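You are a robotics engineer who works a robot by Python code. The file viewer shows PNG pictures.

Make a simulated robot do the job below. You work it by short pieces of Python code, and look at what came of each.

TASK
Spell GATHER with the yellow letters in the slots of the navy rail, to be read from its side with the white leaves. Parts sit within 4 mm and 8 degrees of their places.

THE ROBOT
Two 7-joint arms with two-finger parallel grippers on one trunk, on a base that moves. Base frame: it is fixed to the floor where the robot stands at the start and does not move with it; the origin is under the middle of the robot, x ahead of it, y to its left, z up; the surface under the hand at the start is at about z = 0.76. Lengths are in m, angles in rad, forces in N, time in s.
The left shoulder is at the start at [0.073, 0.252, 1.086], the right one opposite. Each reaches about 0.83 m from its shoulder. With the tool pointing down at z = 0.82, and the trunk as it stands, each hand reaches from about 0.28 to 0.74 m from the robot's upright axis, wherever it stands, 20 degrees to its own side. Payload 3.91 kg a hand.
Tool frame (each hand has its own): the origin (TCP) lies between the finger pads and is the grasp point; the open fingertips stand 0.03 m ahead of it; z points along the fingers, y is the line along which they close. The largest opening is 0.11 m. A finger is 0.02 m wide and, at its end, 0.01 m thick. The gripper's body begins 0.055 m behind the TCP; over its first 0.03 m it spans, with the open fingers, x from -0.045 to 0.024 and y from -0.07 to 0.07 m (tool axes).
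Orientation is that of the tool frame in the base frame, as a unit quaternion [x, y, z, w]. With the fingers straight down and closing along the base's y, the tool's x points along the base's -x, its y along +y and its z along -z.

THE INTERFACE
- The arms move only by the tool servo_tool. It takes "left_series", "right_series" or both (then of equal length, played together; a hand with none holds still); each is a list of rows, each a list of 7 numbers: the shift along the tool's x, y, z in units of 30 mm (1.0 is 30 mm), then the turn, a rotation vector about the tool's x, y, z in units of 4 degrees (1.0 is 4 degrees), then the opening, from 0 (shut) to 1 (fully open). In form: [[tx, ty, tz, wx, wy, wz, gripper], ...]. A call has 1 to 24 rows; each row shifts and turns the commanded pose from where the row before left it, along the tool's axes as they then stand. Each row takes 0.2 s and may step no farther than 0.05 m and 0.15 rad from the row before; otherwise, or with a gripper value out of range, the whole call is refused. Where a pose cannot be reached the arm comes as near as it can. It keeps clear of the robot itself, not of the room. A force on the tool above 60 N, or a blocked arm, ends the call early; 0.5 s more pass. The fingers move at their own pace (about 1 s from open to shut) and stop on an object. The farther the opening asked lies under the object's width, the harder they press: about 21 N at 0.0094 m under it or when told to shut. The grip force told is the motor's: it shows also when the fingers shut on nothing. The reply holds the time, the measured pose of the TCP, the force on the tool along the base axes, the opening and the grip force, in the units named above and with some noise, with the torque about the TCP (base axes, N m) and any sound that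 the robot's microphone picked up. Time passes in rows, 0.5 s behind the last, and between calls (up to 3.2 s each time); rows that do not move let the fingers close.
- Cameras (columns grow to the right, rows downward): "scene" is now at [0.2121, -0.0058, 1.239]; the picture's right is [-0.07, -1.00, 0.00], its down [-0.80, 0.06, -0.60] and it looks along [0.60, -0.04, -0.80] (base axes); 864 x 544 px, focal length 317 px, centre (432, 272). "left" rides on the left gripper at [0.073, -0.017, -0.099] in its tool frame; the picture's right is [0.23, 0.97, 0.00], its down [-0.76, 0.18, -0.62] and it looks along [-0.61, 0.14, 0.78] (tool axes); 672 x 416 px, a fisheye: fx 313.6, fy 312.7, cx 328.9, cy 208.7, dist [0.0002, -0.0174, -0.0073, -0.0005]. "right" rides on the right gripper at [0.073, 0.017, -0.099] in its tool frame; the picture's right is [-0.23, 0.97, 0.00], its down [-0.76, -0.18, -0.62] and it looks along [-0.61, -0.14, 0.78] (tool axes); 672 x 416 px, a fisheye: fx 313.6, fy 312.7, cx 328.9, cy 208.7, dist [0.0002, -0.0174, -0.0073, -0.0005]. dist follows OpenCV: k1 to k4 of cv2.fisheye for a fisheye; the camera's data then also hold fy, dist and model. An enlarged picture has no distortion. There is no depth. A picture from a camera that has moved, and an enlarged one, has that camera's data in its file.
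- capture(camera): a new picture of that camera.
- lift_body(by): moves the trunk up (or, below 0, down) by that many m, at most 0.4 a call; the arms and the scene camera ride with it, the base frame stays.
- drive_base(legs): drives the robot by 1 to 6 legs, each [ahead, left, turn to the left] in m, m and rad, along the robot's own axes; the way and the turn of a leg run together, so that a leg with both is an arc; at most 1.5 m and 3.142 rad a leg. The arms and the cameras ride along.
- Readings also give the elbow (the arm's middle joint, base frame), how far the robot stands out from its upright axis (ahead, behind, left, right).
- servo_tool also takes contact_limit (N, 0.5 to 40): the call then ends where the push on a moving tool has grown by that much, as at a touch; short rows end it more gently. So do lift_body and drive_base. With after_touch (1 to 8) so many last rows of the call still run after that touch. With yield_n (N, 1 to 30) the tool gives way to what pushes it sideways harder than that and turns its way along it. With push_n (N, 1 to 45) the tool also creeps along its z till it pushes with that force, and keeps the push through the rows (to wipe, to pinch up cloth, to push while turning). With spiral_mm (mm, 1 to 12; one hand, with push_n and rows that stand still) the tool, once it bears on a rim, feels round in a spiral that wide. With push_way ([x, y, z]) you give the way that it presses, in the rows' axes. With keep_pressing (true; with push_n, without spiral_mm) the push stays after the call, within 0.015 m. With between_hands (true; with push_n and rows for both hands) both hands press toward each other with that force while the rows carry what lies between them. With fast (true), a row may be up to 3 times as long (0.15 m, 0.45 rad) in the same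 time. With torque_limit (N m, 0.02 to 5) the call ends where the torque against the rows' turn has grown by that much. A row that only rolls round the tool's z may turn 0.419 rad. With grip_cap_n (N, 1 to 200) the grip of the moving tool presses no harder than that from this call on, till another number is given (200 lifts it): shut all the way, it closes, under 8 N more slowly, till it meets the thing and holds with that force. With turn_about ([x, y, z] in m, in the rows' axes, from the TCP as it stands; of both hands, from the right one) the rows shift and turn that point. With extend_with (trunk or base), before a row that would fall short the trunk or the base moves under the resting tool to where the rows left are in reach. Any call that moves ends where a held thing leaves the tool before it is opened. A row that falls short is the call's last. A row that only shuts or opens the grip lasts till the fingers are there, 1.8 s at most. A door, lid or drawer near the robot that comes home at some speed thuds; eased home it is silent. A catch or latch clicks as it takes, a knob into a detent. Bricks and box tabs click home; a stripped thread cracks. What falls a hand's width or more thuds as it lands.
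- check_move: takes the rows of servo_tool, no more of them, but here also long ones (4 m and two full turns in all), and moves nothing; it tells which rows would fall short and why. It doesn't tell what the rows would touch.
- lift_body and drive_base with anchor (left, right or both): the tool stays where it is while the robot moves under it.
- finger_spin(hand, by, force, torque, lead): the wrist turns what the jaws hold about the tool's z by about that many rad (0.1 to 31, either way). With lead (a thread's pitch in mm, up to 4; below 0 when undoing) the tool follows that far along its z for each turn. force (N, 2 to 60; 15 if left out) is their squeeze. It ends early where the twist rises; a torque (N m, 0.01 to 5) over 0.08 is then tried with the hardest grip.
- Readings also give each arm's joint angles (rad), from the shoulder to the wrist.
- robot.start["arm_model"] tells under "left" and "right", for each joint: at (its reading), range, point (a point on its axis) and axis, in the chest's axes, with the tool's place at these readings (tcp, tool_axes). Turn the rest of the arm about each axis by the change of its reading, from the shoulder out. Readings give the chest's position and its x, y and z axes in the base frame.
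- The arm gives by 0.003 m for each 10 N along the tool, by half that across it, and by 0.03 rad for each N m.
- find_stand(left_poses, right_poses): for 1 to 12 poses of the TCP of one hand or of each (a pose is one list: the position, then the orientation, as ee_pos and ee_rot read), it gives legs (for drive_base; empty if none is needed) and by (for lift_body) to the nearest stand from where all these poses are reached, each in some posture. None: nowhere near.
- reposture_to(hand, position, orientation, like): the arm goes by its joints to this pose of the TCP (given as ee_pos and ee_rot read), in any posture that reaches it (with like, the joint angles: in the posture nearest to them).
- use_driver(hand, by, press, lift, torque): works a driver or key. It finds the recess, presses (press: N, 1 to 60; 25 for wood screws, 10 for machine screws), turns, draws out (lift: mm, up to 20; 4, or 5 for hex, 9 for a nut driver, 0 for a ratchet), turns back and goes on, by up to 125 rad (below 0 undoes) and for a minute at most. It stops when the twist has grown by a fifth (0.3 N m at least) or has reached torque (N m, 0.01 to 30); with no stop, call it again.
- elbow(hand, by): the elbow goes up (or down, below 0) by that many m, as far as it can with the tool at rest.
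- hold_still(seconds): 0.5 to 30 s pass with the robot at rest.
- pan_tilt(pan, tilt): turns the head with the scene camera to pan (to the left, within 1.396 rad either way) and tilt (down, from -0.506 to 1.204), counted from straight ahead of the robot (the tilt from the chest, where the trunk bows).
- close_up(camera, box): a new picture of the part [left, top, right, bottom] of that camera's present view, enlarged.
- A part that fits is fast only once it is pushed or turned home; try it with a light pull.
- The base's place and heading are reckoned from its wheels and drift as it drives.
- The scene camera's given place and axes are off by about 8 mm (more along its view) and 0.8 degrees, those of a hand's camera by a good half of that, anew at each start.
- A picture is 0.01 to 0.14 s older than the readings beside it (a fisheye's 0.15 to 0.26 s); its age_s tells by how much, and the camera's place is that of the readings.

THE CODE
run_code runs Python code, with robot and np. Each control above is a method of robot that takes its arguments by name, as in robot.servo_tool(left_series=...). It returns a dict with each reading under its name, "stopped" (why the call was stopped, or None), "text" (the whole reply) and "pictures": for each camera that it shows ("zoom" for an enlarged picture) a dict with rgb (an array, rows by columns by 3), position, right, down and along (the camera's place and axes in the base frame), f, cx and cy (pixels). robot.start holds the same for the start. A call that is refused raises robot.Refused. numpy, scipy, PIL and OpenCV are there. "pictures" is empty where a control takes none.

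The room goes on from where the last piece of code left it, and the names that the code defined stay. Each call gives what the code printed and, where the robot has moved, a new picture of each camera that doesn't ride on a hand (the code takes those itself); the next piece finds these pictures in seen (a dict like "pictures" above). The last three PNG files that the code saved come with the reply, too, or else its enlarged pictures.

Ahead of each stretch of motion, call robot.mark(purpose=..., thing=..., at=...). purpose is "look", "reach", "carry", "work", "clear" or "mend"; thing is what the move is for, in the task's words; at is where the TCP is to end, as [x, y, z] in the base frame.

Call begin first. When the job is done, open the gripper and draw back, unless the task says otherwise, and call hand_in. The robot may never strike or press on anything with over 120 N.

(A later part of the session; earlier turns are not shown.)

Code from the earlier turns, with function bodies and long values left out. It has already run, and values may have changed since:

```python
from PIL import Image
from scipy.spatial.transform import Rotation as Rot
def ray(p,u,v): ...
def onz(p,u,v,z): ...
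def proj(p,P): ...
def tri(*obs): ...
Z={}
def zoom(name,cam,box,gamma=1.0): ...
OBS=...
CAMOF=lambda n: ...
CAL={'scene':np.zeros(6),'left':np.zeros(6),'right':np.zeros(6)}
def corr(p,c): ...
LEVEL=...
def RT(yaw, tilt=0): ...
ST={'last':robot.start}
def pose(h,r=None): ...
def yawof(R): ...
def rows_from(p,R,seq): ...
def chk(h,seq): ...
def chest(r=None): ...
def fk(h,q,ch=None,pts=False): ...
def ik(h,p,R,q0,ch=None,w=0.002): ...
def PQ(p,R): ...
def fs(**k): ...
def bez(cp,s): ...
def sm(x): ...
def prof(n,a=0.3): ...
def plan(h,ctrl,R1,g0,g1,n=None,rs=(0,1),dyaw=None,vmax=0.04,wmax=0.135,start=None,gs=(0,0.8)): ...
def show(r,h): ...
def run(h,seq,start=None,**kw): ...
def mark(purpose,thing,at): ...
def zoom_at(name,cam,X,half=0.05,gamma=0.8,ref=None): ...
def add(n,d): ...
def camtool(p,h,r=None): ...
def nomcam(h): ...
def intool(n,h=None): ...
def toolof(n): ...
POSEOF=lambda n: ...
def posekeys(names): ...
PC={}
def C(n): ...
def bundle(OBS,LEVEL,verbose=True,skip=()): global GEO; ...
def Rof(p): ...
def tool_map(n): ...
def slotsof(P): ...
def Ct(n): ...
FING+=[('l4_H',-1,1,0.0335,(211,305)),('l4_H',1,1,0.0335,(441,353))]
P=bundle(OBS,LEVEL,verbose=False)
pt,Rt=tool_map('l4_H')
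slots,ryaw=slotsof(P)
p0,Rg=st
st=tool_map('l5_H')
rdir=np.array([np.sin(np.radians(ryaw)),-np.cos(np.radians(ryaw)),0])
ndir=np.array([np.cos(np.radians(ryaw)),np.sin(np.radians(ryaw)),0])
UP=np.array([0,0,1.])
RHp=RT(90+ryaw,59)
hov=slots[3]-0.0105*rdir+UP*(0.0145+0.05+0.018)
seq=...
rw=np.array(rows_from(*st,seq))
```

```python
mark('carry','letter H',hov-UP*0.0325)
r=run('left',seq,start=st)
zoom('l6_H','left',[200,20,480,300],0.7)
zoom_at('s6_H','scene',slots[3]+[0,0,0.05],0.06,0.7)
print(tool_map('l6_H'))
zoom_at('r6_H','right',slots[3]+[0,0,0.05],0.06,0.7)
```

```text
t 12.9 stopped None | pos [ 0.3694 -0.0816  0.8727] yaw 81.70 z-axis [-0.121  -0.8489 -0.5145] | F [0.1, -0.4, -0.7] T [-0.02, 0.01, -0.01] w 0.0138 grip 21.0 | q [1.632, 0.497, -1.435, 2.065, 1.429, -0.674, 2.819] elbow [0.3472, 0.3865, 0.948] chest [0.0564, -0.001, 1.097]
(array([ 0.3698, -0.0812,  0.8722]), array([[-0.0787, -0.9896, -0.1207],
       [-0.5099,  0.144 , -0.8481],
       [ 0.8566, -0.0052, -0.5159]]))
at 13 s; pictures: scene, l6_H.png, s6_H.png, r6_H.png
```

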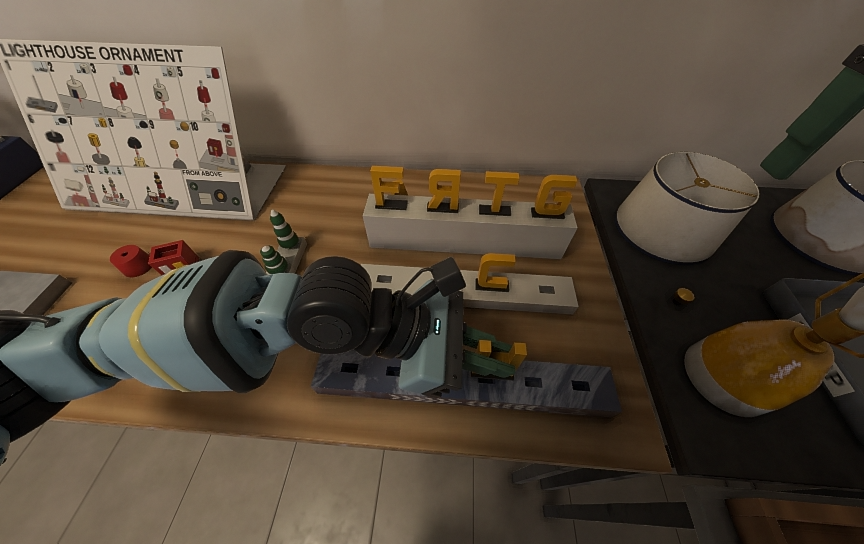

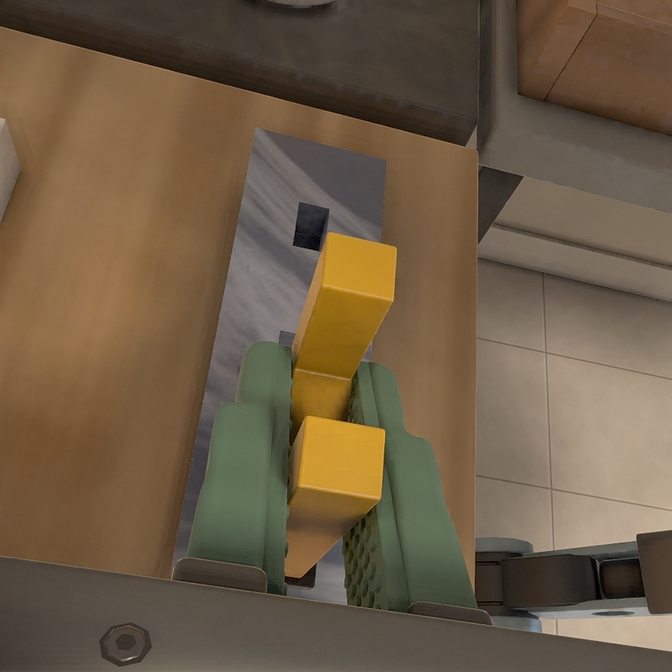

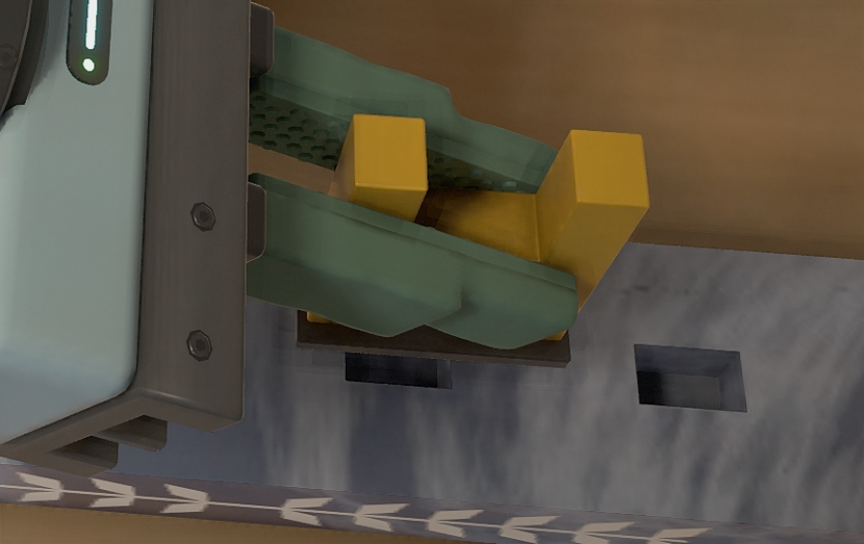

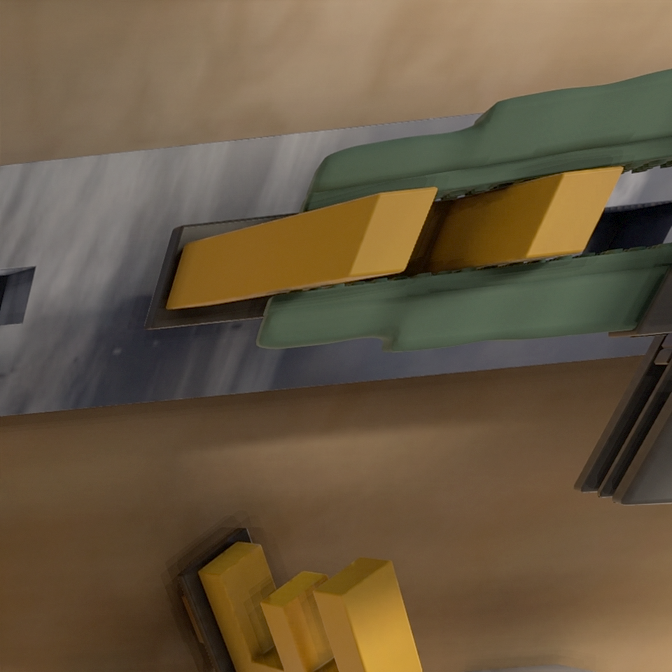

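```python
add('s6_H',{'gLBL':(353,114),'gLBR':(425,118),'gLFR':(427,191),'gLFL':(355,187),'gRBL':(570,130),'gRBR':(641,134),'gRFR':(649,207),'gRFL':(577,203),'gpFR':(571,361),
  's3FL':(345,380),'s3FR':(451,389),'s4BL':(634,344),'s4BR':(740,351),'s4FR':(747,412),'s4FL':(639,404)})
add('r6_H',{'gRFR':(380,193),'gRFL':(437,187),'gRBL':(404,271),'gRBR':(349,277),'gLFR':(562,172),'gLFL':(623,167),'gLBL':(584,250),'gLBR':(527,258),'gpFR':(182,227),'s4FL':(35,267),'s4BL':(23,322)})
add('l6_H',{'gRBR':(329,234),'gRFR':(397,246),'gRFL':(393,301),'gRBL':(322,289),'gLBR':(305,417),'gLFR':(385,429),'gLFL':(381,500),'gLBL':(298,487),'railBR':(257,128),'railFR':(387,160),'s5BR':(298,202),'s5FR':(329,208),'s5BL':(293,246),'s4BR':(280,330)})
P=bundle(OBS,LEVEL,verbose=False)
def setrail():
    global slots,ryaw,rdir,ndir,RAILF
    slots,ryaw=slotsof(P); rdir=np.array([np.sin(np.radians(ryaw)),-np.cos(np.radians(ryaw)),0]); ndir=np.array([np.cos(np.radians(ryaw)),np.sin(np.radians(ryaw)),0]); RAILF=np.stack([rdir,ndir,UP])
setrail(); print(slots,ryaw,np.linalg.norm(slots[1]-slots[0]),P['railFLb'])
for k in P:
    if k[0]=='g' or k[:2] in('s3','s4'): print(k,1000*RAILF@(P[k]-slots[3]),[np.round(proj(C(n),P[k])[0]-[u,v],1).tolist() for n,u,v in OBS[k]])
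zp=P['gpFR'][2]
print('plate FL',1000*RAILF@(onz(C('s6_H'),297,342,zp)-slots[3]),'BR',1000*RAILF@(onz(C('r6_H'),152,329,zp)-slots[3]))
pt,Rt=tool_map('l6_H'); print(1000*RAILF@(pt-slots[3]),RAILF@Rt)
```

```text
{'scene': array([-0.0057, -0.0105,  0.0173, -0.0084,  0.0017, -0.0058]), 'left': array([-0.0021, -0.0022, -0.0011, -0.0009, -0.0036,  0.0093]), 'right': array([-0.0011,  0.002 , -0.0046,  0.0022, -0.0017, -0.0092])} [ 0.0094  0.001   0.0299  0.0227  0.0466  0.0256 -0.0638] 76.71984980757102
('left', array([0.3596, 0.2169, 1.025 ])) [ 0.0014  0.0005 -0.0012 -0.0004 -0.0001  0.0008]
('left', array([0.3941, 0.2216, 0.8412])) [-0.0004  0.0004 -0.001   0.0001  0.0001  0.0005]
('left', array([ 0.3929, -0.0367,  0.9856])) [-0.0004  0.0001 -0.0001  0.0008  0.0007  0.0004]
('left', array([0.4213, 0.054 , 1.2171])) [-0.0005 -0.0002  0.0006 -0.0001 -0.001  -0.0009]
('right', array([ 0.3548, -0.3349,  1.2051])) [-0.0012 -0.001   0.0007 -0.0002 -0.0004 -0.0032]
('scene', array([ 0.2119, -0.0058,  1.2395])) [ 0.     -0.0001  0.0002  0.      0.0001 -0.    ]
('scene', array([ 0.2122, -0.0058,  1.2386])) [-0.      0.0001 -0.     -0.0001 -0.     -0.    ]
('scene', array([ 0.2121, -0.0058,  1.239 ])) [-0.     -0.     -0.0001  0.0001  0.      0.0001]
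[[ 0.3963  0.1017  0.7903]
 [ 0.387   0.0381  0.7903]
 [ 0.3776 -0.0255  0.7903]
 [ 0.3683 -0.0891  0.7903]
 [ 0.359  -0.1527  0.7903]
 [ 0.3497 -0.2163  0.7903]] -8.340527011553826 0.06427870500832521 [0.3735 0.1525 0.7584]
s3BL [-11.8574   6.2649   0.1107] [[-0.5, 0.9], [0.1, 0.1], [-1.3, 0.8]]
s3BR [11.6538  6.3302  0.1029] [[-0.4, 1.7], [-0.6, 1.2], [-0.6, 0.5]]
s3FR [11.6038 -6.4985 -0.0919] [[0.3, -0.0], [-0.5, 0.6], [2.1, -0.4], [0.2, -0.1]]
s3FL [-11.7282  -6.3899  -0.1377] [[0.4, -1.6], [0.0, -1.9], [1.1, 0.1], [-0.1, 0.1]]
s4BL [52.5767  6.4079  0.116 ] [[0.1, 0.7], [-2.5, 1.5], [-0.5, 0.6], [0.5, 0.4]]
s4BR [75.9443  6.6667  0.0657] [[0.5, -0.2], [-0.6, 1.5], [-0.8, 0.7], [0.4, 0.2]]
s4FR [76.0118 -6.5243 -0.081 ] [[0.3, -0.9], [0.8, -0.6], [0.1, 0.2]]
s4FL [52.6594 -6.595  -0.0715] [[0.2, 0.1], [-0.0, 0.5], [0.4, 0.1], [1.1, 0.1]]
gLBL [-23.1575   7.2072 107.1961] [[0.1, -0.2], [-0.1, 0.5], [0.8, 0.3]]
gLBR [-10.5953   7.4614 107.25  ] [[-2.4, -0.6], [-0.8, -0.2], [0.9, -0.7]]
gLFR [-10.1205  -6.4073 106.8402] [[0.6, 0.3], [0.4, 0.5], [-0.0, 0.3]]
gLFL [-22.8908  -6.4792 106.7741] [[0.3, -0.5], [-0.2, -1.3], [-0.6, 0.2]]
gRBL [ 15.9839   7.4247 106.4957] [[-0.4, 0.1], [-0.2, -0.9], [-0.9, -0.5]]
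gRBR [ 28.5866   7.4717 106.8431] [[-0.7, 0.2], [-0.3, -1.2], [-1.1, -0.9]]
gRFR [ 28.8775  -6.2207 107.0197] [[0.8, -0.6], [0.1, -0.3], [-0.2, 0.9]]
gRFL [ 16.3424  -6.2898 106.6032] [[0.7, -0.6], [0.0, -0.5], [-0.2, 0.8]]
gpFR [30.1968 -9.8262 34.2113] [[-0.2, -0.5], [-0.4, -0.7]]
plate FL [-25.7714 -10.4029  34.2113] BR [29.8045 11.9641 34.2113]
[-8.1923  0.7005 81.9234] [[ 0.5151  0.0006  0.8571]
 [-0.0038 -1.      0.003 ]
 [ 0.8571 -0.0048 -0.5151]]
at 13 s; pictures: none, as the robot has not moved
```

```python
pt,Rt=tool_map('l6_H')
peg_w=slots[3]+RAILF.T@np.array([0.0020,0.00085,0.016]); peg_t=Rt.T@(peg_w-pt)
dR=Rot.from_rotvec(UP*np.radians(-0.4)+ndir*np.radians(-0.6)*np.sign(np.cross(ndir,UP)@rdir)).as_matrix()
Rins=dR@Rt
goal=slots[3]+UP*0.004-Rins@peg_t
seq=plan('left',[goal+UP*0.004,goal],Rins,0,0,start=(pt,Rt),n=4)
REF=('l6_H',PC['l6_H'].copy())
r=run('left',seq,start=(pt,Rt))
def now(h,name,pc=None):
    Z[name]=robot.capture(camera=h)['pictures'][h]; PC[name]=pc if pc is not None else np.zeros(6); return tool_map(name)
pt2,Rt2=now('left','l7',REF[1]); print('peg',1000*RAILF@(pt2+Rt2@peg_t-slots[3]),np.degrees(Rot.from_matrix(Rt2@Rins.T).as_rotvec()))
zoom_at('s7_H','scene',slots[3]+[0,0,0.03],0.05,0.7)
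zoom_at('r7_H','right',slots[3]+[0,0,0.03],0.05,0.7)
```

```text
t 14.2 stopped None | pos [ 0.3702 -0.078   0.8584] yaw 81.39 z-axis [-0.1295 -0.8547 -0.5027] | F [-0.5, -0.2, -1.0] T [0.01, -0.03, -0.01] w 0.0138 grip 20.8 | q [1.599, 0.511, -1.44, 2.044, 1.461, -0.653, 2.747] elbow [0.3436, 0.391, 0.9387] chest [0.0565, -0.001, 1.097]
peg [-0.3224  1.1544  2.9294] [-0.3031  0.2712  0.0415]
at 14 s; pictures: scene, s7_H.png, r7_H.png
```

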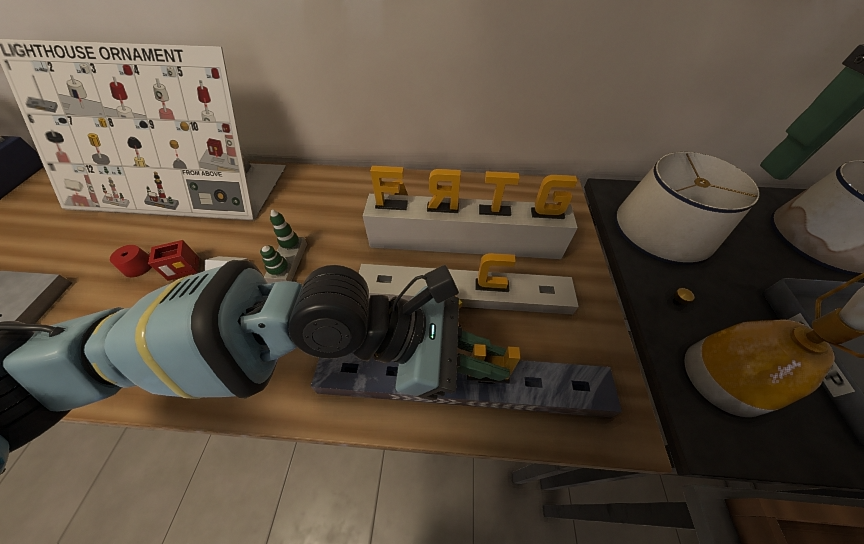

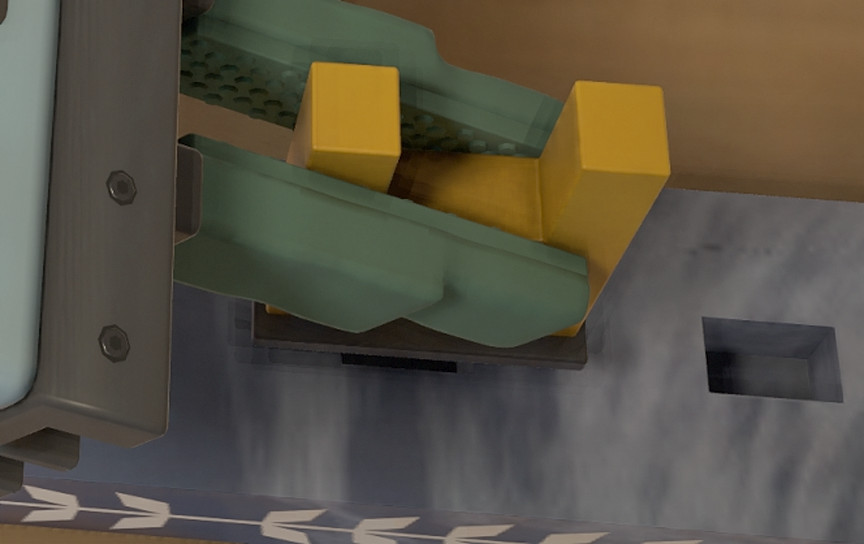

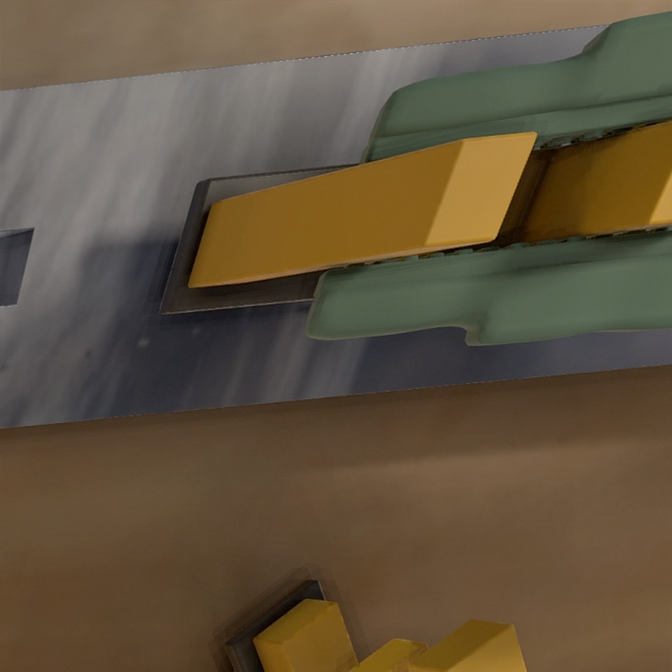

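```python
PC['s7_H']=PC['s6_H'];PC['r7_H']=PC['r6_H']
def rel(X,i): return 1000*RAILF@(X-slots[i])
for k,a_,b_ in [('pFR',(586,361),(207,180)),('RFR',(670,175),(464,140)),('RFL',(582,171),(538,132)),('RBL',(576,81),(495,240)),('RBR',(661,86),(425,247)),('s4FL',(710,393),(34,228)),('s4BL',(702,317),(17,304))]:
    X,e=tri((C('s7_H'),*a_),(C('r7_H'),*b_)); print(k,rel(X,3),e)
    if k=='pFR': zp=X[2]
print('FL',rel(onz(C('s7_H'),252,338,zp),3),'BR',rel(onz(C('r7_H'),169,313,zp),3))
```

```text
pFR [26.9854 -9.9804 20.7285] [0.0003, 0.0003]
RFR [24.6512 -6.0929 94.0298] [0.0002, 0.0002]
RFL [11.9902 -6.228  93.5729] [0.0001, 0.0001]
RBL [12.0203  7.6028 93.7287] [0.0002, 0.0002]
RBR [24.4951  7.618  94.1274] [0.0002, 0.0002]
s4FL [52.7753 -6.7304 -0.0042] [0.0, 0.0]
s4BL [52.6134  6.5442  0.1911] [0.0, 0.0]
FL [-29.2664 -10.2098  20.7285] BR [26.9322 11.487  20.7285]
at 14 s; pictures: none, as the robot has not moved
```

```python
d0=RAILF.T@np.array([0.0011,-0.0007,0])
seq=[(pt2+d0+UP*dz,Rt2,0) for dz in (-0.001,-0.004,-0.008,-0.012,-0.015,-0.017,-0.0185,-0.020)]
r=run('left',seq,start=(pt2,Rt2),contact_limit=6)
pt3,Rt3=now('left','l8',REF[1]); print('moved',1000*RAILF@(pt3-pt2))
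zoom_at('s8_H','scene',slots[3]+[0,0,0.03],0.05,0.7)
zoom_at('r8_H','right',slots[3]+[0,0,0.03],0.05,0.7)
```

```text
t 15.3 stopped stopped in row 3 (left hand): the force on the tool changed by as much as was asked; the commanded pose now lies on the row's line, as far along as the tool got | pos [ 0.3685 -0.0786  0.856 ] yaw 81.36 z-axis [-0.1289 -0.8538 -0.5045] | F [0.2, 0.8, -1.6] T [0.06, 0.02, -0.04] w 0.0138 grip 21.1 | q [1.593, 0.506, -1.443, 2.044, 1.449, -0.651, 2.751] elbow [0.3424, 0.3885, 0.9394] chest [0.0565, -0.001, 1.097]
moved [ 1.921  -1.4646 -2.7806]
at 15 s; pictures: scene, s8_H.png, r8_H.png
```

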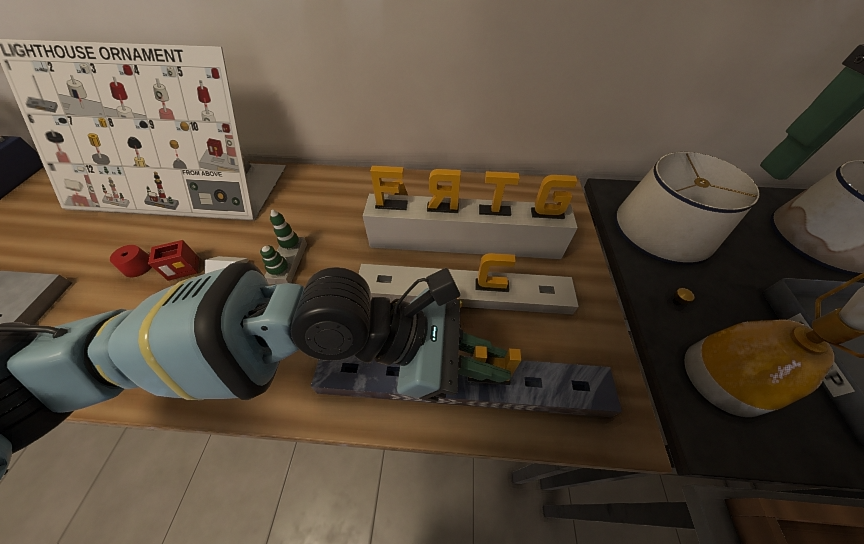

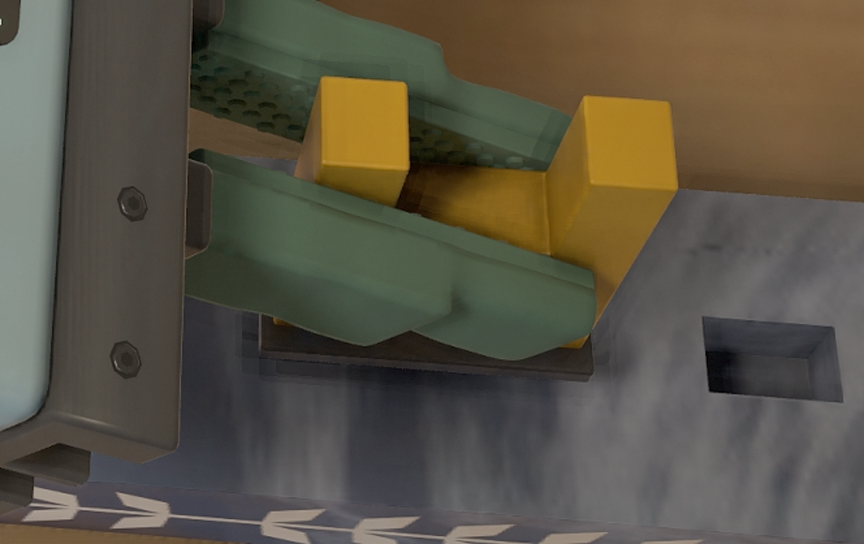

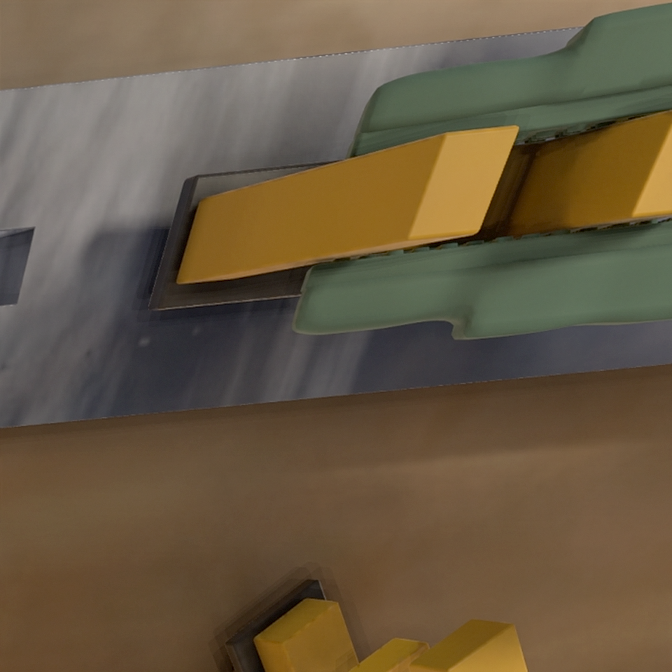

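```python
PC['s8_H']=PC['s6_H'];PC['r8_H']=PC['r6_H']
for k,a_,b_ in [('pFR',(594,372),(196,177)),('RFR',(678,190),(445,133)),('RFL',(590,185),(518,126)),('RBL',(584,96),(477,234)),('RBR',(669,101),(407,240))]:
    X,e=tri((C('s8_H'),*a_),(C('r8_H'),*b_)); print(k,rel(X,3),e)
    if k=='pFR': zp=X[2]
print('FL',rel(onz(C('s8_H'),260,349,zp),3),'BR',rel(onz(C('r8_H'),158,309,zp),3))
print(r['text'])
p=Z['s5_H']['rgb']; Image.fromarray(p[100:260,500:660]).resize((800,800),Image.BICUBIC).save('peg.png')
p=Z['l3_E']['rgb']; Image.fromarray((255*(p[150:270,430:570]/255.)**0.7).astype(np.uint8)).resize((840,720),Image.BICUBIC).save('peg2.png')
```

```text
pFR [ 28.6091 -10.984   18.7205] [0.0002, 0.0002]
RFR [26.4538 -7.3853 91.2078] [0.0004, 0.0004]
RFL [13.768  -7.3855 90.7136] [0.0004, 0.0004]
RBL [13.7321  6.409  90.9552] [0.0003, 0.0003]
RBR [26.2944  6.3556 91.3351] [0.0004, 0.0004]
FL [-27.7031 -11.3503  18.7205] BR [28.6681 10.4822 18.7205]
t: 15.3
left_ee_pos: [0.3685, -0.0786, 0.856]
left_ee_rot: [-0.565, 0.658, -0.325, -0.377]
left_ft_force: [0.2, 0.8, -1.6]
left_torque: [0.06, 0.02, -0.04]
left_width: 0.0138
left_grip_force: 21.1
left_joint angles: [1.593, 0.506, -1.443, 2.044, 1.449, -0.651, 2.751]
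left_elbow: [0.3424, 0.3885, 0.9394]
right_ee_pos: [0.4276, -0.3523, 1.1037]
right_ee_rot: [0.0, 1.0, 0.0, 0.001]
right_ft_force: [-1.0, -0.3, -0.5]
right_torque: [0.01, -0.04, 0.01]
right_width: 0.1098
right_grip_force: 0.1
right_joint angles: [0.185, 2.18, 0.661, 1.895, 2.18, -1.59, 0.637]
right_elbow: [0.1645, -0.5106, 1.2703]
left joints allow a turn about the tool's z of: [5.76, -0.349]
trunk travel left (down, up): [-0.35, 0.164]
robot x, y, heading: [0.0057, 0.0005, 0.0]
stands out: [0.479, 0.306, 0.451, 0.595]
chest position: [0.0565, -0.001, 1.097]
chest axes: [[0.8596, 0.0, -0.5109], [0.0, 1.0, 0.0], [0.5109, 0.0, 0.8596]]
head pan, tilt: [-0.073, 0.925]
stopped in row 3 (left hand): the force on the tool changed by as much as was asked; the commanded pose now lies on the row's line, as far along as the tool got
at 15 s; pictures: peg.png, peg2.png
```

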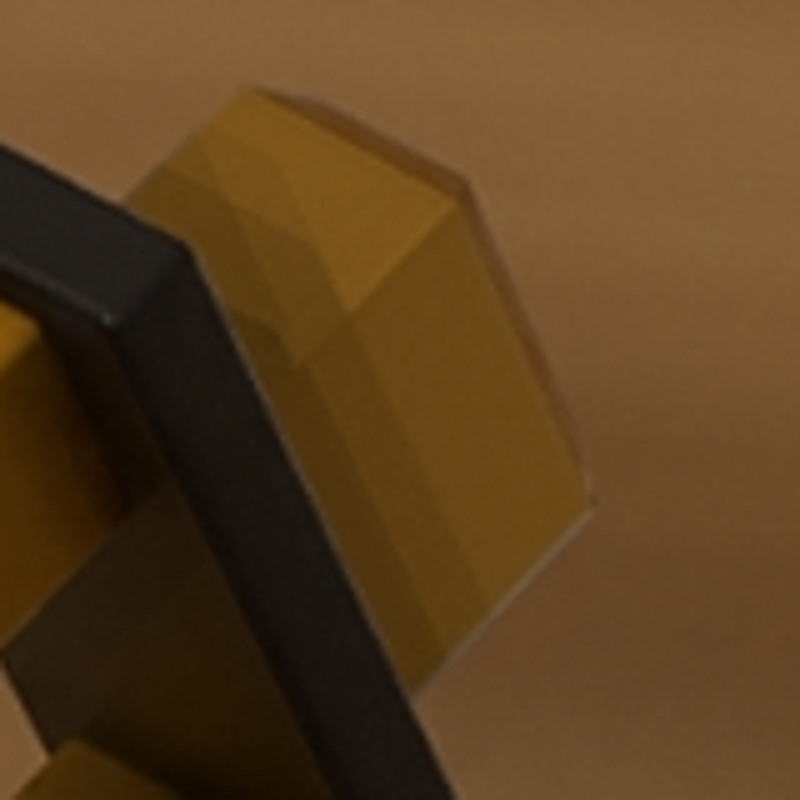

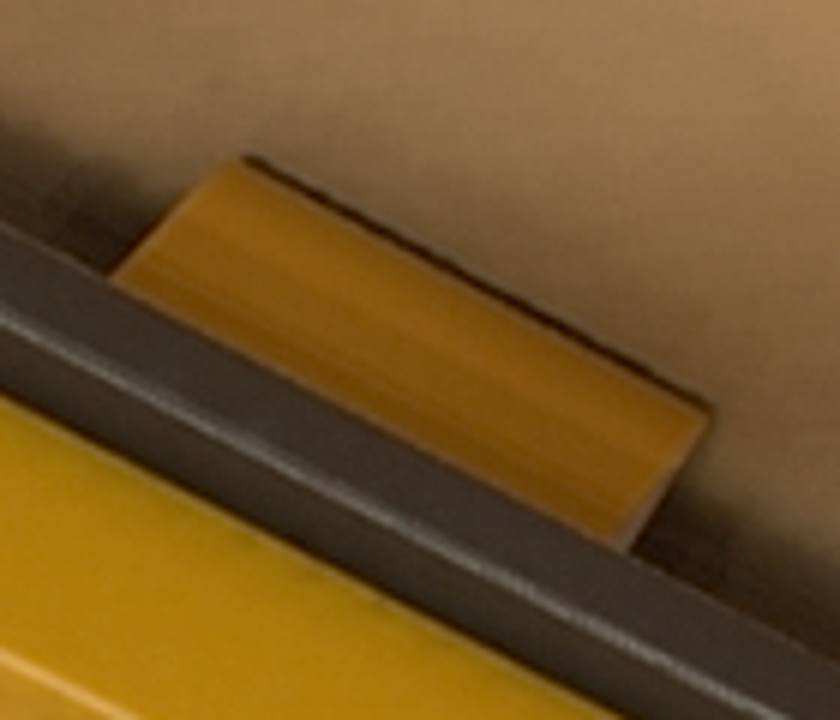

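```python
d0=RAILF.T@np.array([-0.0003,0.00035,0])
seq=[(pt3+d0+UP*dz,Rt3,0) for dz in (0,-0.002,-0.005,-0.008,-0.011,-0.0135,-0.0155,-0.017,-0.018)]
r=run('left',seq,start=(pt3,Rt3),contact_limit=8)
pt4,Rt4=now('left','l9',REF[1]); print('moved',1000*RAILF@(pt4-pt3))
zoom_at('s9_H','scene',slots[3]+[0,0,0.03],0.05,0.7)
zoom_at('r9_H','right',slots[3]+[0,0,0.03],0.05,0.7)
```

```text
t 17.8 stopped stopped in row 9 (left hand): the force on the tool changed by as much as was asked; the commanded pose now lies on the row's line, as far along as the tool got | pos [ 0.3682 -0.078   0.8424] yaw 81.36 z-axis [-0.1289 -0.8538 -0.5045] | F [0.0, 1.1, 0.8] T [0.05, 0.0, 0.03] w 0.0138 grip 21.3 | q [1.566, 0.504, -1.452, 2.025, 1.443, -0.641, 2.719] elbow [0.3363, 0.3854, 0.9295] chest [0.0564, -0.001, 1.097]
moved [ -0.6575   0.1941 -13.5099]
at 18 s; pictures: scene, s9_H.png, r9_H.png
```

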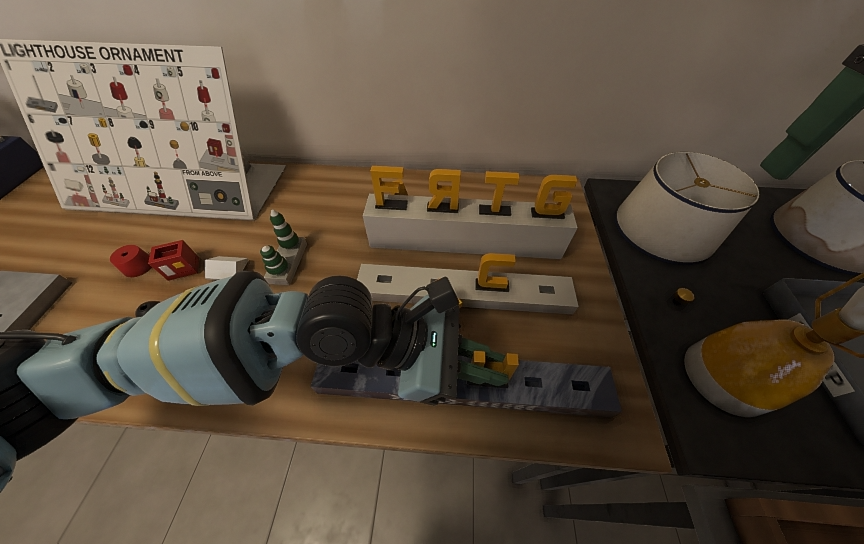

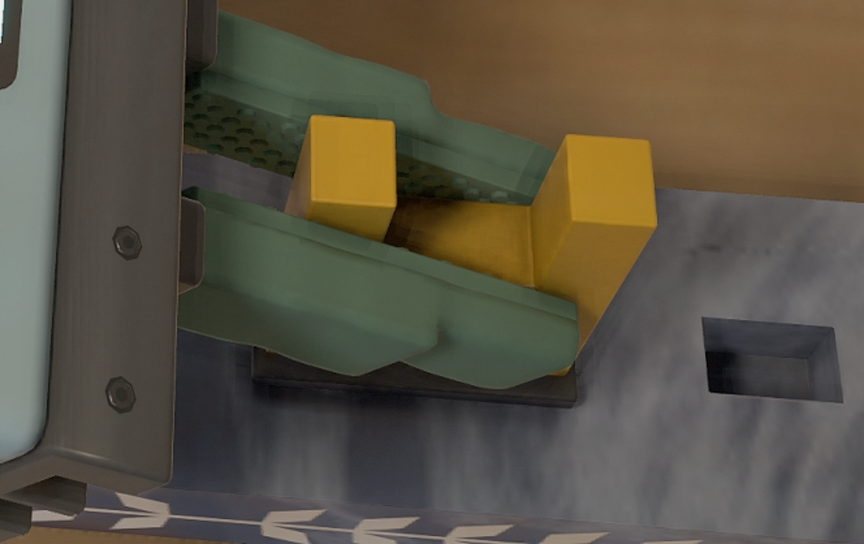

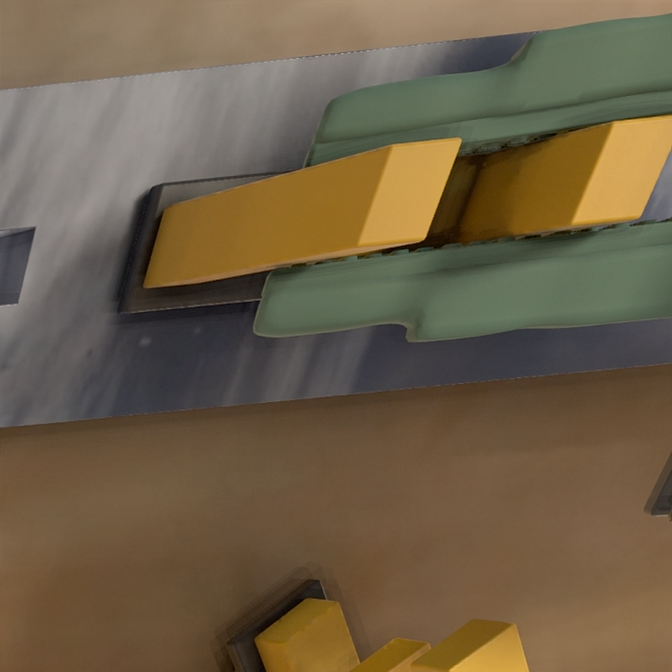

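```python
PC['s9_H']=PC['s6_H'];PC['r9_H']=PC['r6_H']
for k,a_,b_ in [('pFR',(577,399),(161,184)),('RFR',(657,227),(390,145)),('RFL',(572,222),(461,138)),('RBL',(566,135),(423,240)),('RBR',(649,140),(355,246)),('LFR',(396,207),(613,121)),('LBR',(394,120),(572,224))]:
    X,e=tri((C('s9_H'),*a_),(C('r9_H'),*b_)); print(k,rel(X,3),e)
    if k=='pFR': zp=X[2]
print('FL',rel(onz(C('s9_H'),251,377,zp),3),'BR',rel(onz(C('r9_H'),127,311,zp),3))
# look ahead: E pick and slot 5 with the left hand
Ec=np.mean([P[k] for k in ('E_t1','E_t2','E_t3','E_t4')],0); e=(P['E_t3']+P['E_t4']-P['E_t1']-P['E_t2'])/2; Eyaw=np.degrees(np.arctan2(-e[1],-e[0])); print(Ec,e,np.linalg.norm(e),Eyaw)
q=np.array(ST['last']['left_joint angles'])
for p_,R_ in [(pt4+UP*0.08,Rt4),(Ec+UP*0.08,RT(Eyaw)),(Ec-UP*0.02,RT(Eyaw)),(slots[4]+UP*0.1,RT(81.6)),(slots[4]+UP*0.057,RT(81.6))]:
    q,e_=ik('left',np.array(p_),R_,q); print(np.round(q,2),round(e_,4),fk('left',q,pts=True)[2][3])
```

```text
pFR [ 28.5054 -11.4744   5.0503] [0.0003, 0.0003]
RFR [26.4604 -7.8198 77.4383] [0.0004, 0.0004]
RFL [13.7577 -7.8622 77.203 ] [0.0003, 0.0003]
RBL [13.7225  5.8606 77.2446] [0.0003, 0.0003]
RBR [26.3876  5.8371 77.5127] [0.0004, 0.0004]
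LFR [-12.6588  -7.8696  77.5644] [0.0004, 0.0004]
LBR [-12.7516   5.8057  78.0762] [0.0004, 0.0004]
FL [-27.9411 -11.8295   5.0503] BR [28.3676  9.8775  5.0503]
[ 0.4746 -0.0417  0.8513] [-0.0441 -0.0264  0.    ] 0.05142688892632264 30.928263267454764
[ 1.7   0.51 -1.36  2.11  1.5  -0.73  2.87] 0.0 [0.3569 0.3863 0.9725]
[ 2.18  0.11 -1.56  1.56  1.65 -1.59  1.99] 0.0 [0.4066 0.2592 1.1123]
[ 2.03  0.11 -1.68  1.54  1.5  -1.45  1.98] 0.0 [0.4065 0.2569 1.0593]
[ 2.68 -0.36 -2.07  1.57  2.24 -0.96  2.99] 0.0001 [0.3349 0.1102 1.2401]
[ 2.61 -0.39 -2.14  1.56  2.2  -0.89  2.99] 0.0039 [0.3427 0.1007 1.2158]
at 18 s; pictures: none, as the robot has not moved
```

```python
o,d=ray(C('l0'),606,186); B=o+d*(0.775-o[2])/d[2]; o,d=ray(C('l0'),652,250); t=np.hypot(*(B-o)[:2])/np.hypot(*d[:2]); print('rod',B,o+t*d)
park=np.array([0.43,0.13,1.05]); Rpark=RT(-45)
up=[(pt4,Rt4,0.3)]+[(pt4+UP*dz-Rt4[:,2]*dz*0.3,Rt4,0.3) for dz in (0.006,0.022,0.045)]
seq2=plan('left',[up[-1][0]+np.array([0.003,0.02,0.08]),park+[-0.02,-0.08,0],park],Rpark,0.3,0.3,start=up[-1][:2],n=20,rs=(0.04,1),dyaw=-126)
rw=np.array(rows_from(*up[-1][:2],seq2)); print(np.linalg.norm(rw[:,3:6],axis=1).max()*np.radians(4))
print(robot.check_move(left_series=rows_from(pt4,Rt4,up+seq2),fast=True)['text'] if False else '')
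```

```text
rod [0.5526 0.7577 0.775 ] [0.5568 0.7569 0.992 ]
0.17294790416782319
at 18 s; pictures: none, as the robot has not moved
```

```python
def prof(n,a=0.2):
    t=(np.arange(n)+.5)/n; v=np.minimum(1,np.minimum(t,1-t)/a)**0.8; return np.cumsum(v)/v.sum()
Rpark=RT(-40)
seq2=plan('left',[up[-1][0]+np.array([0.003,0.02,0.08]),park+[-0.02,-0.08,0],park],Rpark,0.3,0.3,start=up[-1][:2],n=20,rs=(0.0,1),dyaw=-121)
rw=np.array(rows_from(pt4,Rt4,up+seq2)); m=np.linalg.norm(rw[:,3:6],axis=1).max()*np.radians(4); print(m,[np.round(s_[0][2],3) for s_ in seq2[:6]],[round(yawof(s_[1])) for s_ in seq2[:6]])
t=robot.check_move(left_series=rw.tolist())['text']; print(t)
if m<0.149 and 'every row' in t:
    mark('clear','letter H',park)
    r=run('left',up+seq2,start=(pt4,Rt4))
    zoom_at('s10_H','scene',slots[3]+[0,0,0.03],0.06,0.7)
```

```text
0.14329492215113962 [np.float64(0.898), np.float64(0.905), np.float64(0.915), np.float64(0.929), np.float64(0.943), np.float64(0.957)] [80, 77, 72, 65, 58, 50]
every row is in reach
t 23.1 stopped None | pos [0.4302 0.1283 1.0496] yaw -39.88 z-axis [-0.007  -0.0017 -1.    ] | F [0.1, 0.3, -0.9] T [0.02, 0.03, 0.03] w 0.0328 grip 0.1 | q [2.402, 0.613, -1.429, 1.951, 1.92, -1.761, 0.696] elbow [0.3479, 0.4183, 1.1716] chest [0.0568, 0.0002, 1.0945]
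at 23 s; pictures: scene, s10_H.png
```

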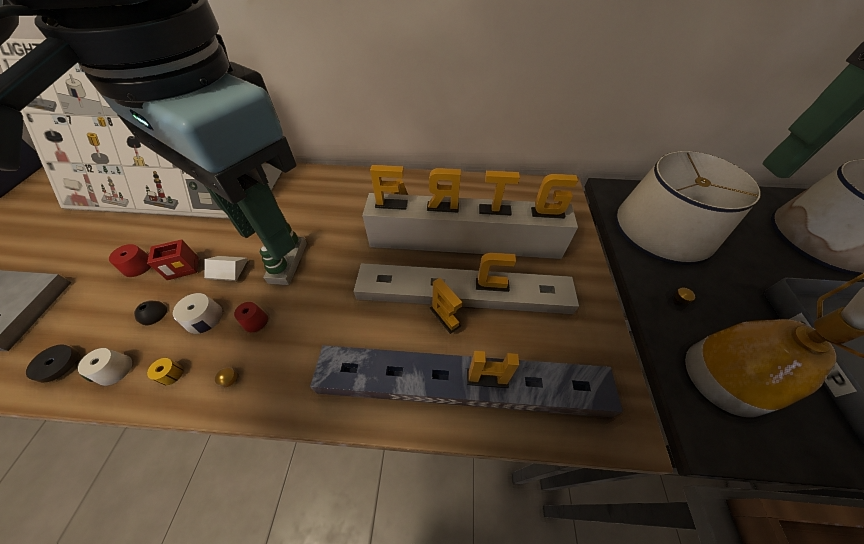

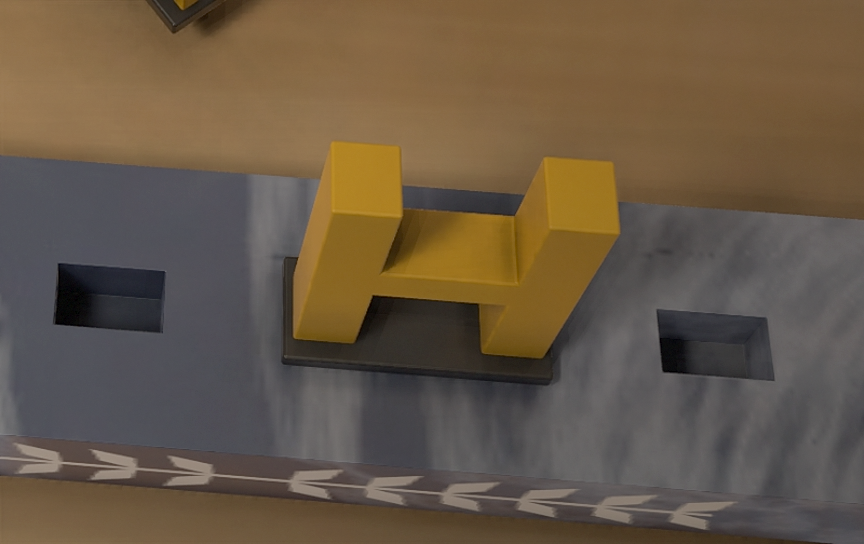

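```python
def mir(b,p,yaw,tilt=0): return (np.array([p[0]-b[0],-(p[1]-b[1]),p[2]]),RT(-yaw,tilt),0.3)
Gc=np.array([0.6305,-0.2315,0.92]);Tc=np.array([0.643,-0.145,0.92]);Rc=np.array([0.656,-0.055,0.92]);Ac=np.array([0.728,0.027,0.852])
for b in ([0.02,0.22],[0.0,0.22]):
    print(b)
    L=[mir(b,Gc+UP*0.06,82),mir(b,Gc-UP*0.02,82),mir(b,Gc+UP*0.09,82),mir(b,slots[0]+UP*0.16,82),mir(b,slots[0]+UP*0.057,82),mir(b,slots[0]+UP*0.16,82),
       mir(b,Tc+UP*0.06,82),mir(b,Tc-UP*0.02,82),mir(b,slots[2]+UP*0.18,82),mir(b,slots[2]+UP*0.057,82),mir(b,slots[2]+UP*0.14,82),mir(b,Ec+UP*0.06,31),mir(b,Ec-UP*0.02,31),mir(b,slots[4]+UP*0.16,82),mir(b,slots[4]+UP*0.057,82),
       mir(b,Rc+UP*0.06,82),mir(b,Rc-UP*0.02,82),mir(b,[0.5,-0.15,1.0],-8),mir(b,slots[5]+UP*0.16,-98),mir(b,slots[5]+UP*0.057,-98)]
    print(chk('left',L))
for b in ([0.07,0.22],[0.085,0.22],[0.10,0.22]):
    L=[mir(b,Ac+UP*0.13,-70,20),mir(b,Ac-UP*0.02,-70,20),mir(b,Ac+UP*0.16,-70,20),mir(b,[0.55,0.05,1.0],10,20),mir(b,slots[1]+UP*0.17,82,20),mir(b,slots[1]+UP*0.06,82,20)]
    print(b,chk('left',L))
```

```text
[0.02, 0.22]
every row is in reach
[0.0, 0.22]
every row is in reach
[0.07, 0.22] every row is in reach
[0.085, 0.22] every row is in reach
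[0.1, 0.22] every row is in reach
at 23 s; pictures: scene
```

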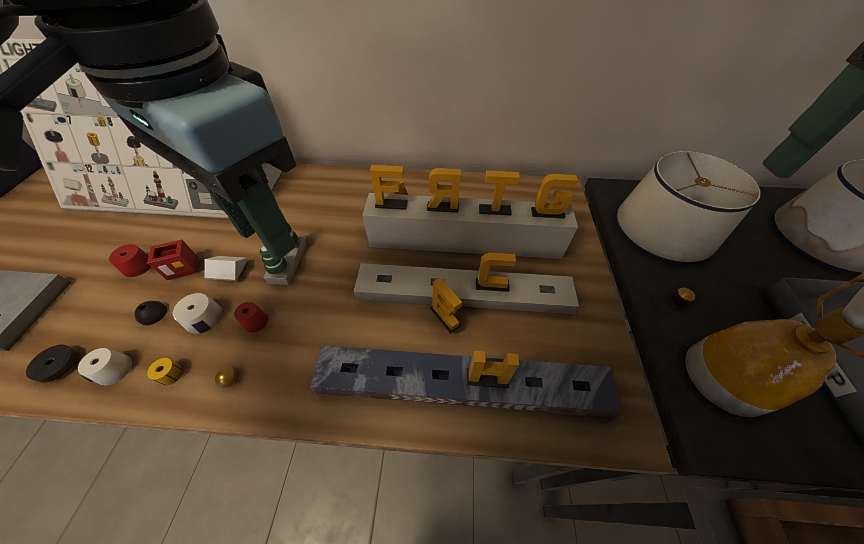

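```python
for b in ([0.035,0.22],[0.045,0.22],[0.055,0.22],[0.065,0.22],[0.045,0.26],[0.055,0.26],[0.065,0.26],[0.06,0.30]):
    L1=[mir(b,Gc-UP*0.02,82),mir(b,slots[0]+UP*0.16,82),mir(b,slots[0]+UP*0.057,82),mir(b,slots[2]+UP*0.18,82),mir(b,slots[2]+UP*0.057,82),mir(b,slots[4]+UP*0.16,82),mir(b,slots[4]+UP*0.057,82),mir(b,[0.5,-0.15,1.0],-8),mir(b,slots[5]+UP*0.16,-98),mir(b,slots[5]+UP*0.057,-98)]
    L2=[mir(b,Ac+UP*0.13,-70,20),mir(b,Ac-UP*0.02,-70,20),mir(b,Ac+UP*0.16,-70,20),mir(b,[0.55,0.05,1.0],10,20),mir(b,slots[1]+UP*0.17,82,20),mir(b,slots[1]+UP*0.06,82,20)]
    print(b,chk('left',L1)[:150],'||',chk('left',L2)[:130])
```

```text
[0.035, 0.22] every row is in reach || left hand would fall short: row 3 (row 3: the arm is stretched; short by 0.047 m and 0.0 rad; another posture of the arm reaches t
[0.045, 0.22] left hand would fall short: row 6 (row 6: joint 4 at its end (1 is at the shoulder); short by 0.103 m and 0.0 rad; another posture of the arm reaches  || every row is in reach
[0.055, 0.22] left hand would fall short: row 5, 6 (row 5: joint 4 at its end (1 is at the shoulder); short by 0.102 m and 0.0 rad; another posture of the arm reach || every row is in reach
[0.065, 0.22] left hand would fall short: row 4, 5, 6, 7, 8 (row 4: joint 4 at its end (1 is at the shoulder); short by 0.08 m and 0.0 rad; another posture of the a || every row is in reach
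[0.045, 0.26] every row is in reach || every row is in reach
[0.055, 0.26] left hand would fall short: row 5, 6 (row 5: joint 4 at its end (1 is at the shoulder); short by 0.083 m and 0.0 rad; another posture of the arm reach || every row is in reach
[0.065, 0.26] left hand would fall short: row 4, 5, 6, 7 (row 4: joint 4 at its end (1 is at the shoulder); short by 0.119 m and 0.0 rad; another posture of the arm || every row is in reach
[0.06, 0.3] left hand would fall short: row 4, 5 (row 4: joint 4 at its end (1 is at the shoulder); short by 0.11 m and 0.0 rad; another posture of the arm reache || every row is in reach
at 23 s; pictures: scene
```

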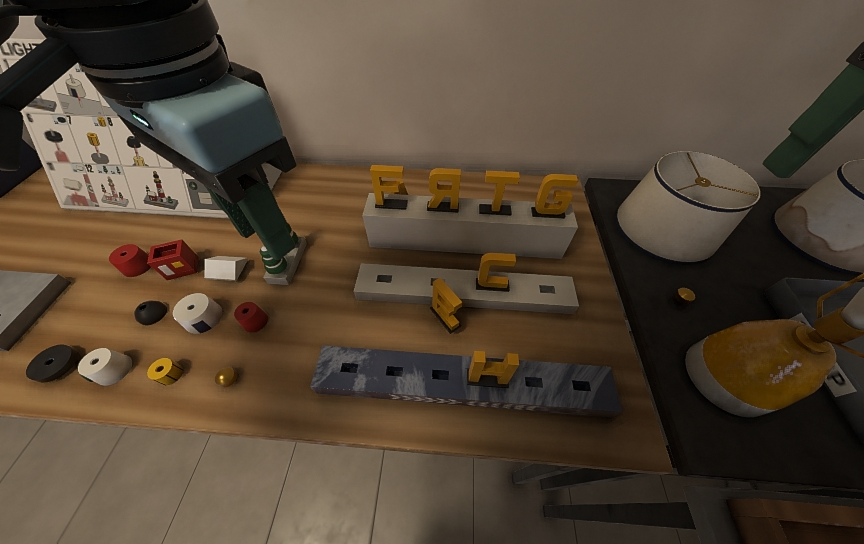

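```python
mark('reach','letter G',[Gc[0],Gc[1],0.90])
r=robot.drive_base(legs=[[0.01,0.22,0.0]]); ST['last']=r; print(r['text'])
```

```text
t: 26.0
left_ee_pos: [0.4386, 0.345, 1.0509]
left_ee_rot: [0.341, 0.94, -0.002, -0.002]
left_ft_force: [0.5, 0.2, -0.3]
left_torque: [-0.02, -0.02, -0.01]
left_width: 0.0328
left_grip_force: 0.1
left_joint angles: [2.403, 0.611, -1.429, 1.951, 1.922, -1.761, 0.698]
left_elbow: [0.3597, 0.6334, 1.1711]
right_ee_pos: [0.4346, -0.1351, 1.105]
right_ee_rot: [0.002, 1.0, 0.0, 0.001]
right_ft_force: [0.0, -0.1, -0.1]
right_torque: [-0.01, 0.02, 0.03]
right_width: 0.1098
right_grip_force: 0.0
right_joint angles: [0.19, 2.18, 0.663, 1.894, 2.183, -1.593, 0.637]
right_elbow: [0.1721, -0.299, 1.2667]
trunk travel left (down, up): [-0.349, 0.166]
robot x, y, heading: [0.0089, 0.2185, -0.001]
stands out: [0.485, 0.307, 0.485, 0.595]
chest position: [0.0652, 0.217, 1.0942]
chest axes: [[0.8587, -0.002, -0.5126], [0.0021, 1.0, -0.0003], [0.5126, -0.0009, 0.8587]]
head pan, tilt: [-0.073, 0.925]
at 26 s; pictures: scene
```

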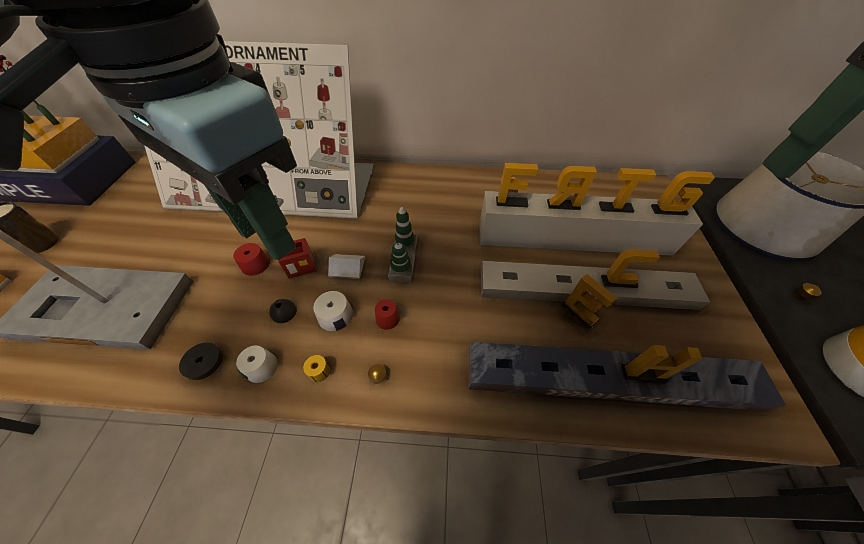

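```python
zoom('s11_rail','scene',[460,325,630,420],0.7)
zoom('s11_rack','scene',[470,150,730,300],0.7)
Z['r11']=robot.capture(camera='right')['pictures']['right']
Image.fromarray(Z['r11']['rgb']).resize((1344,832),Image.LANCZOS).save('full.png')
```

```text
at 26 s; pictures: s11_rail.png, s11_rack.png, full.png
```

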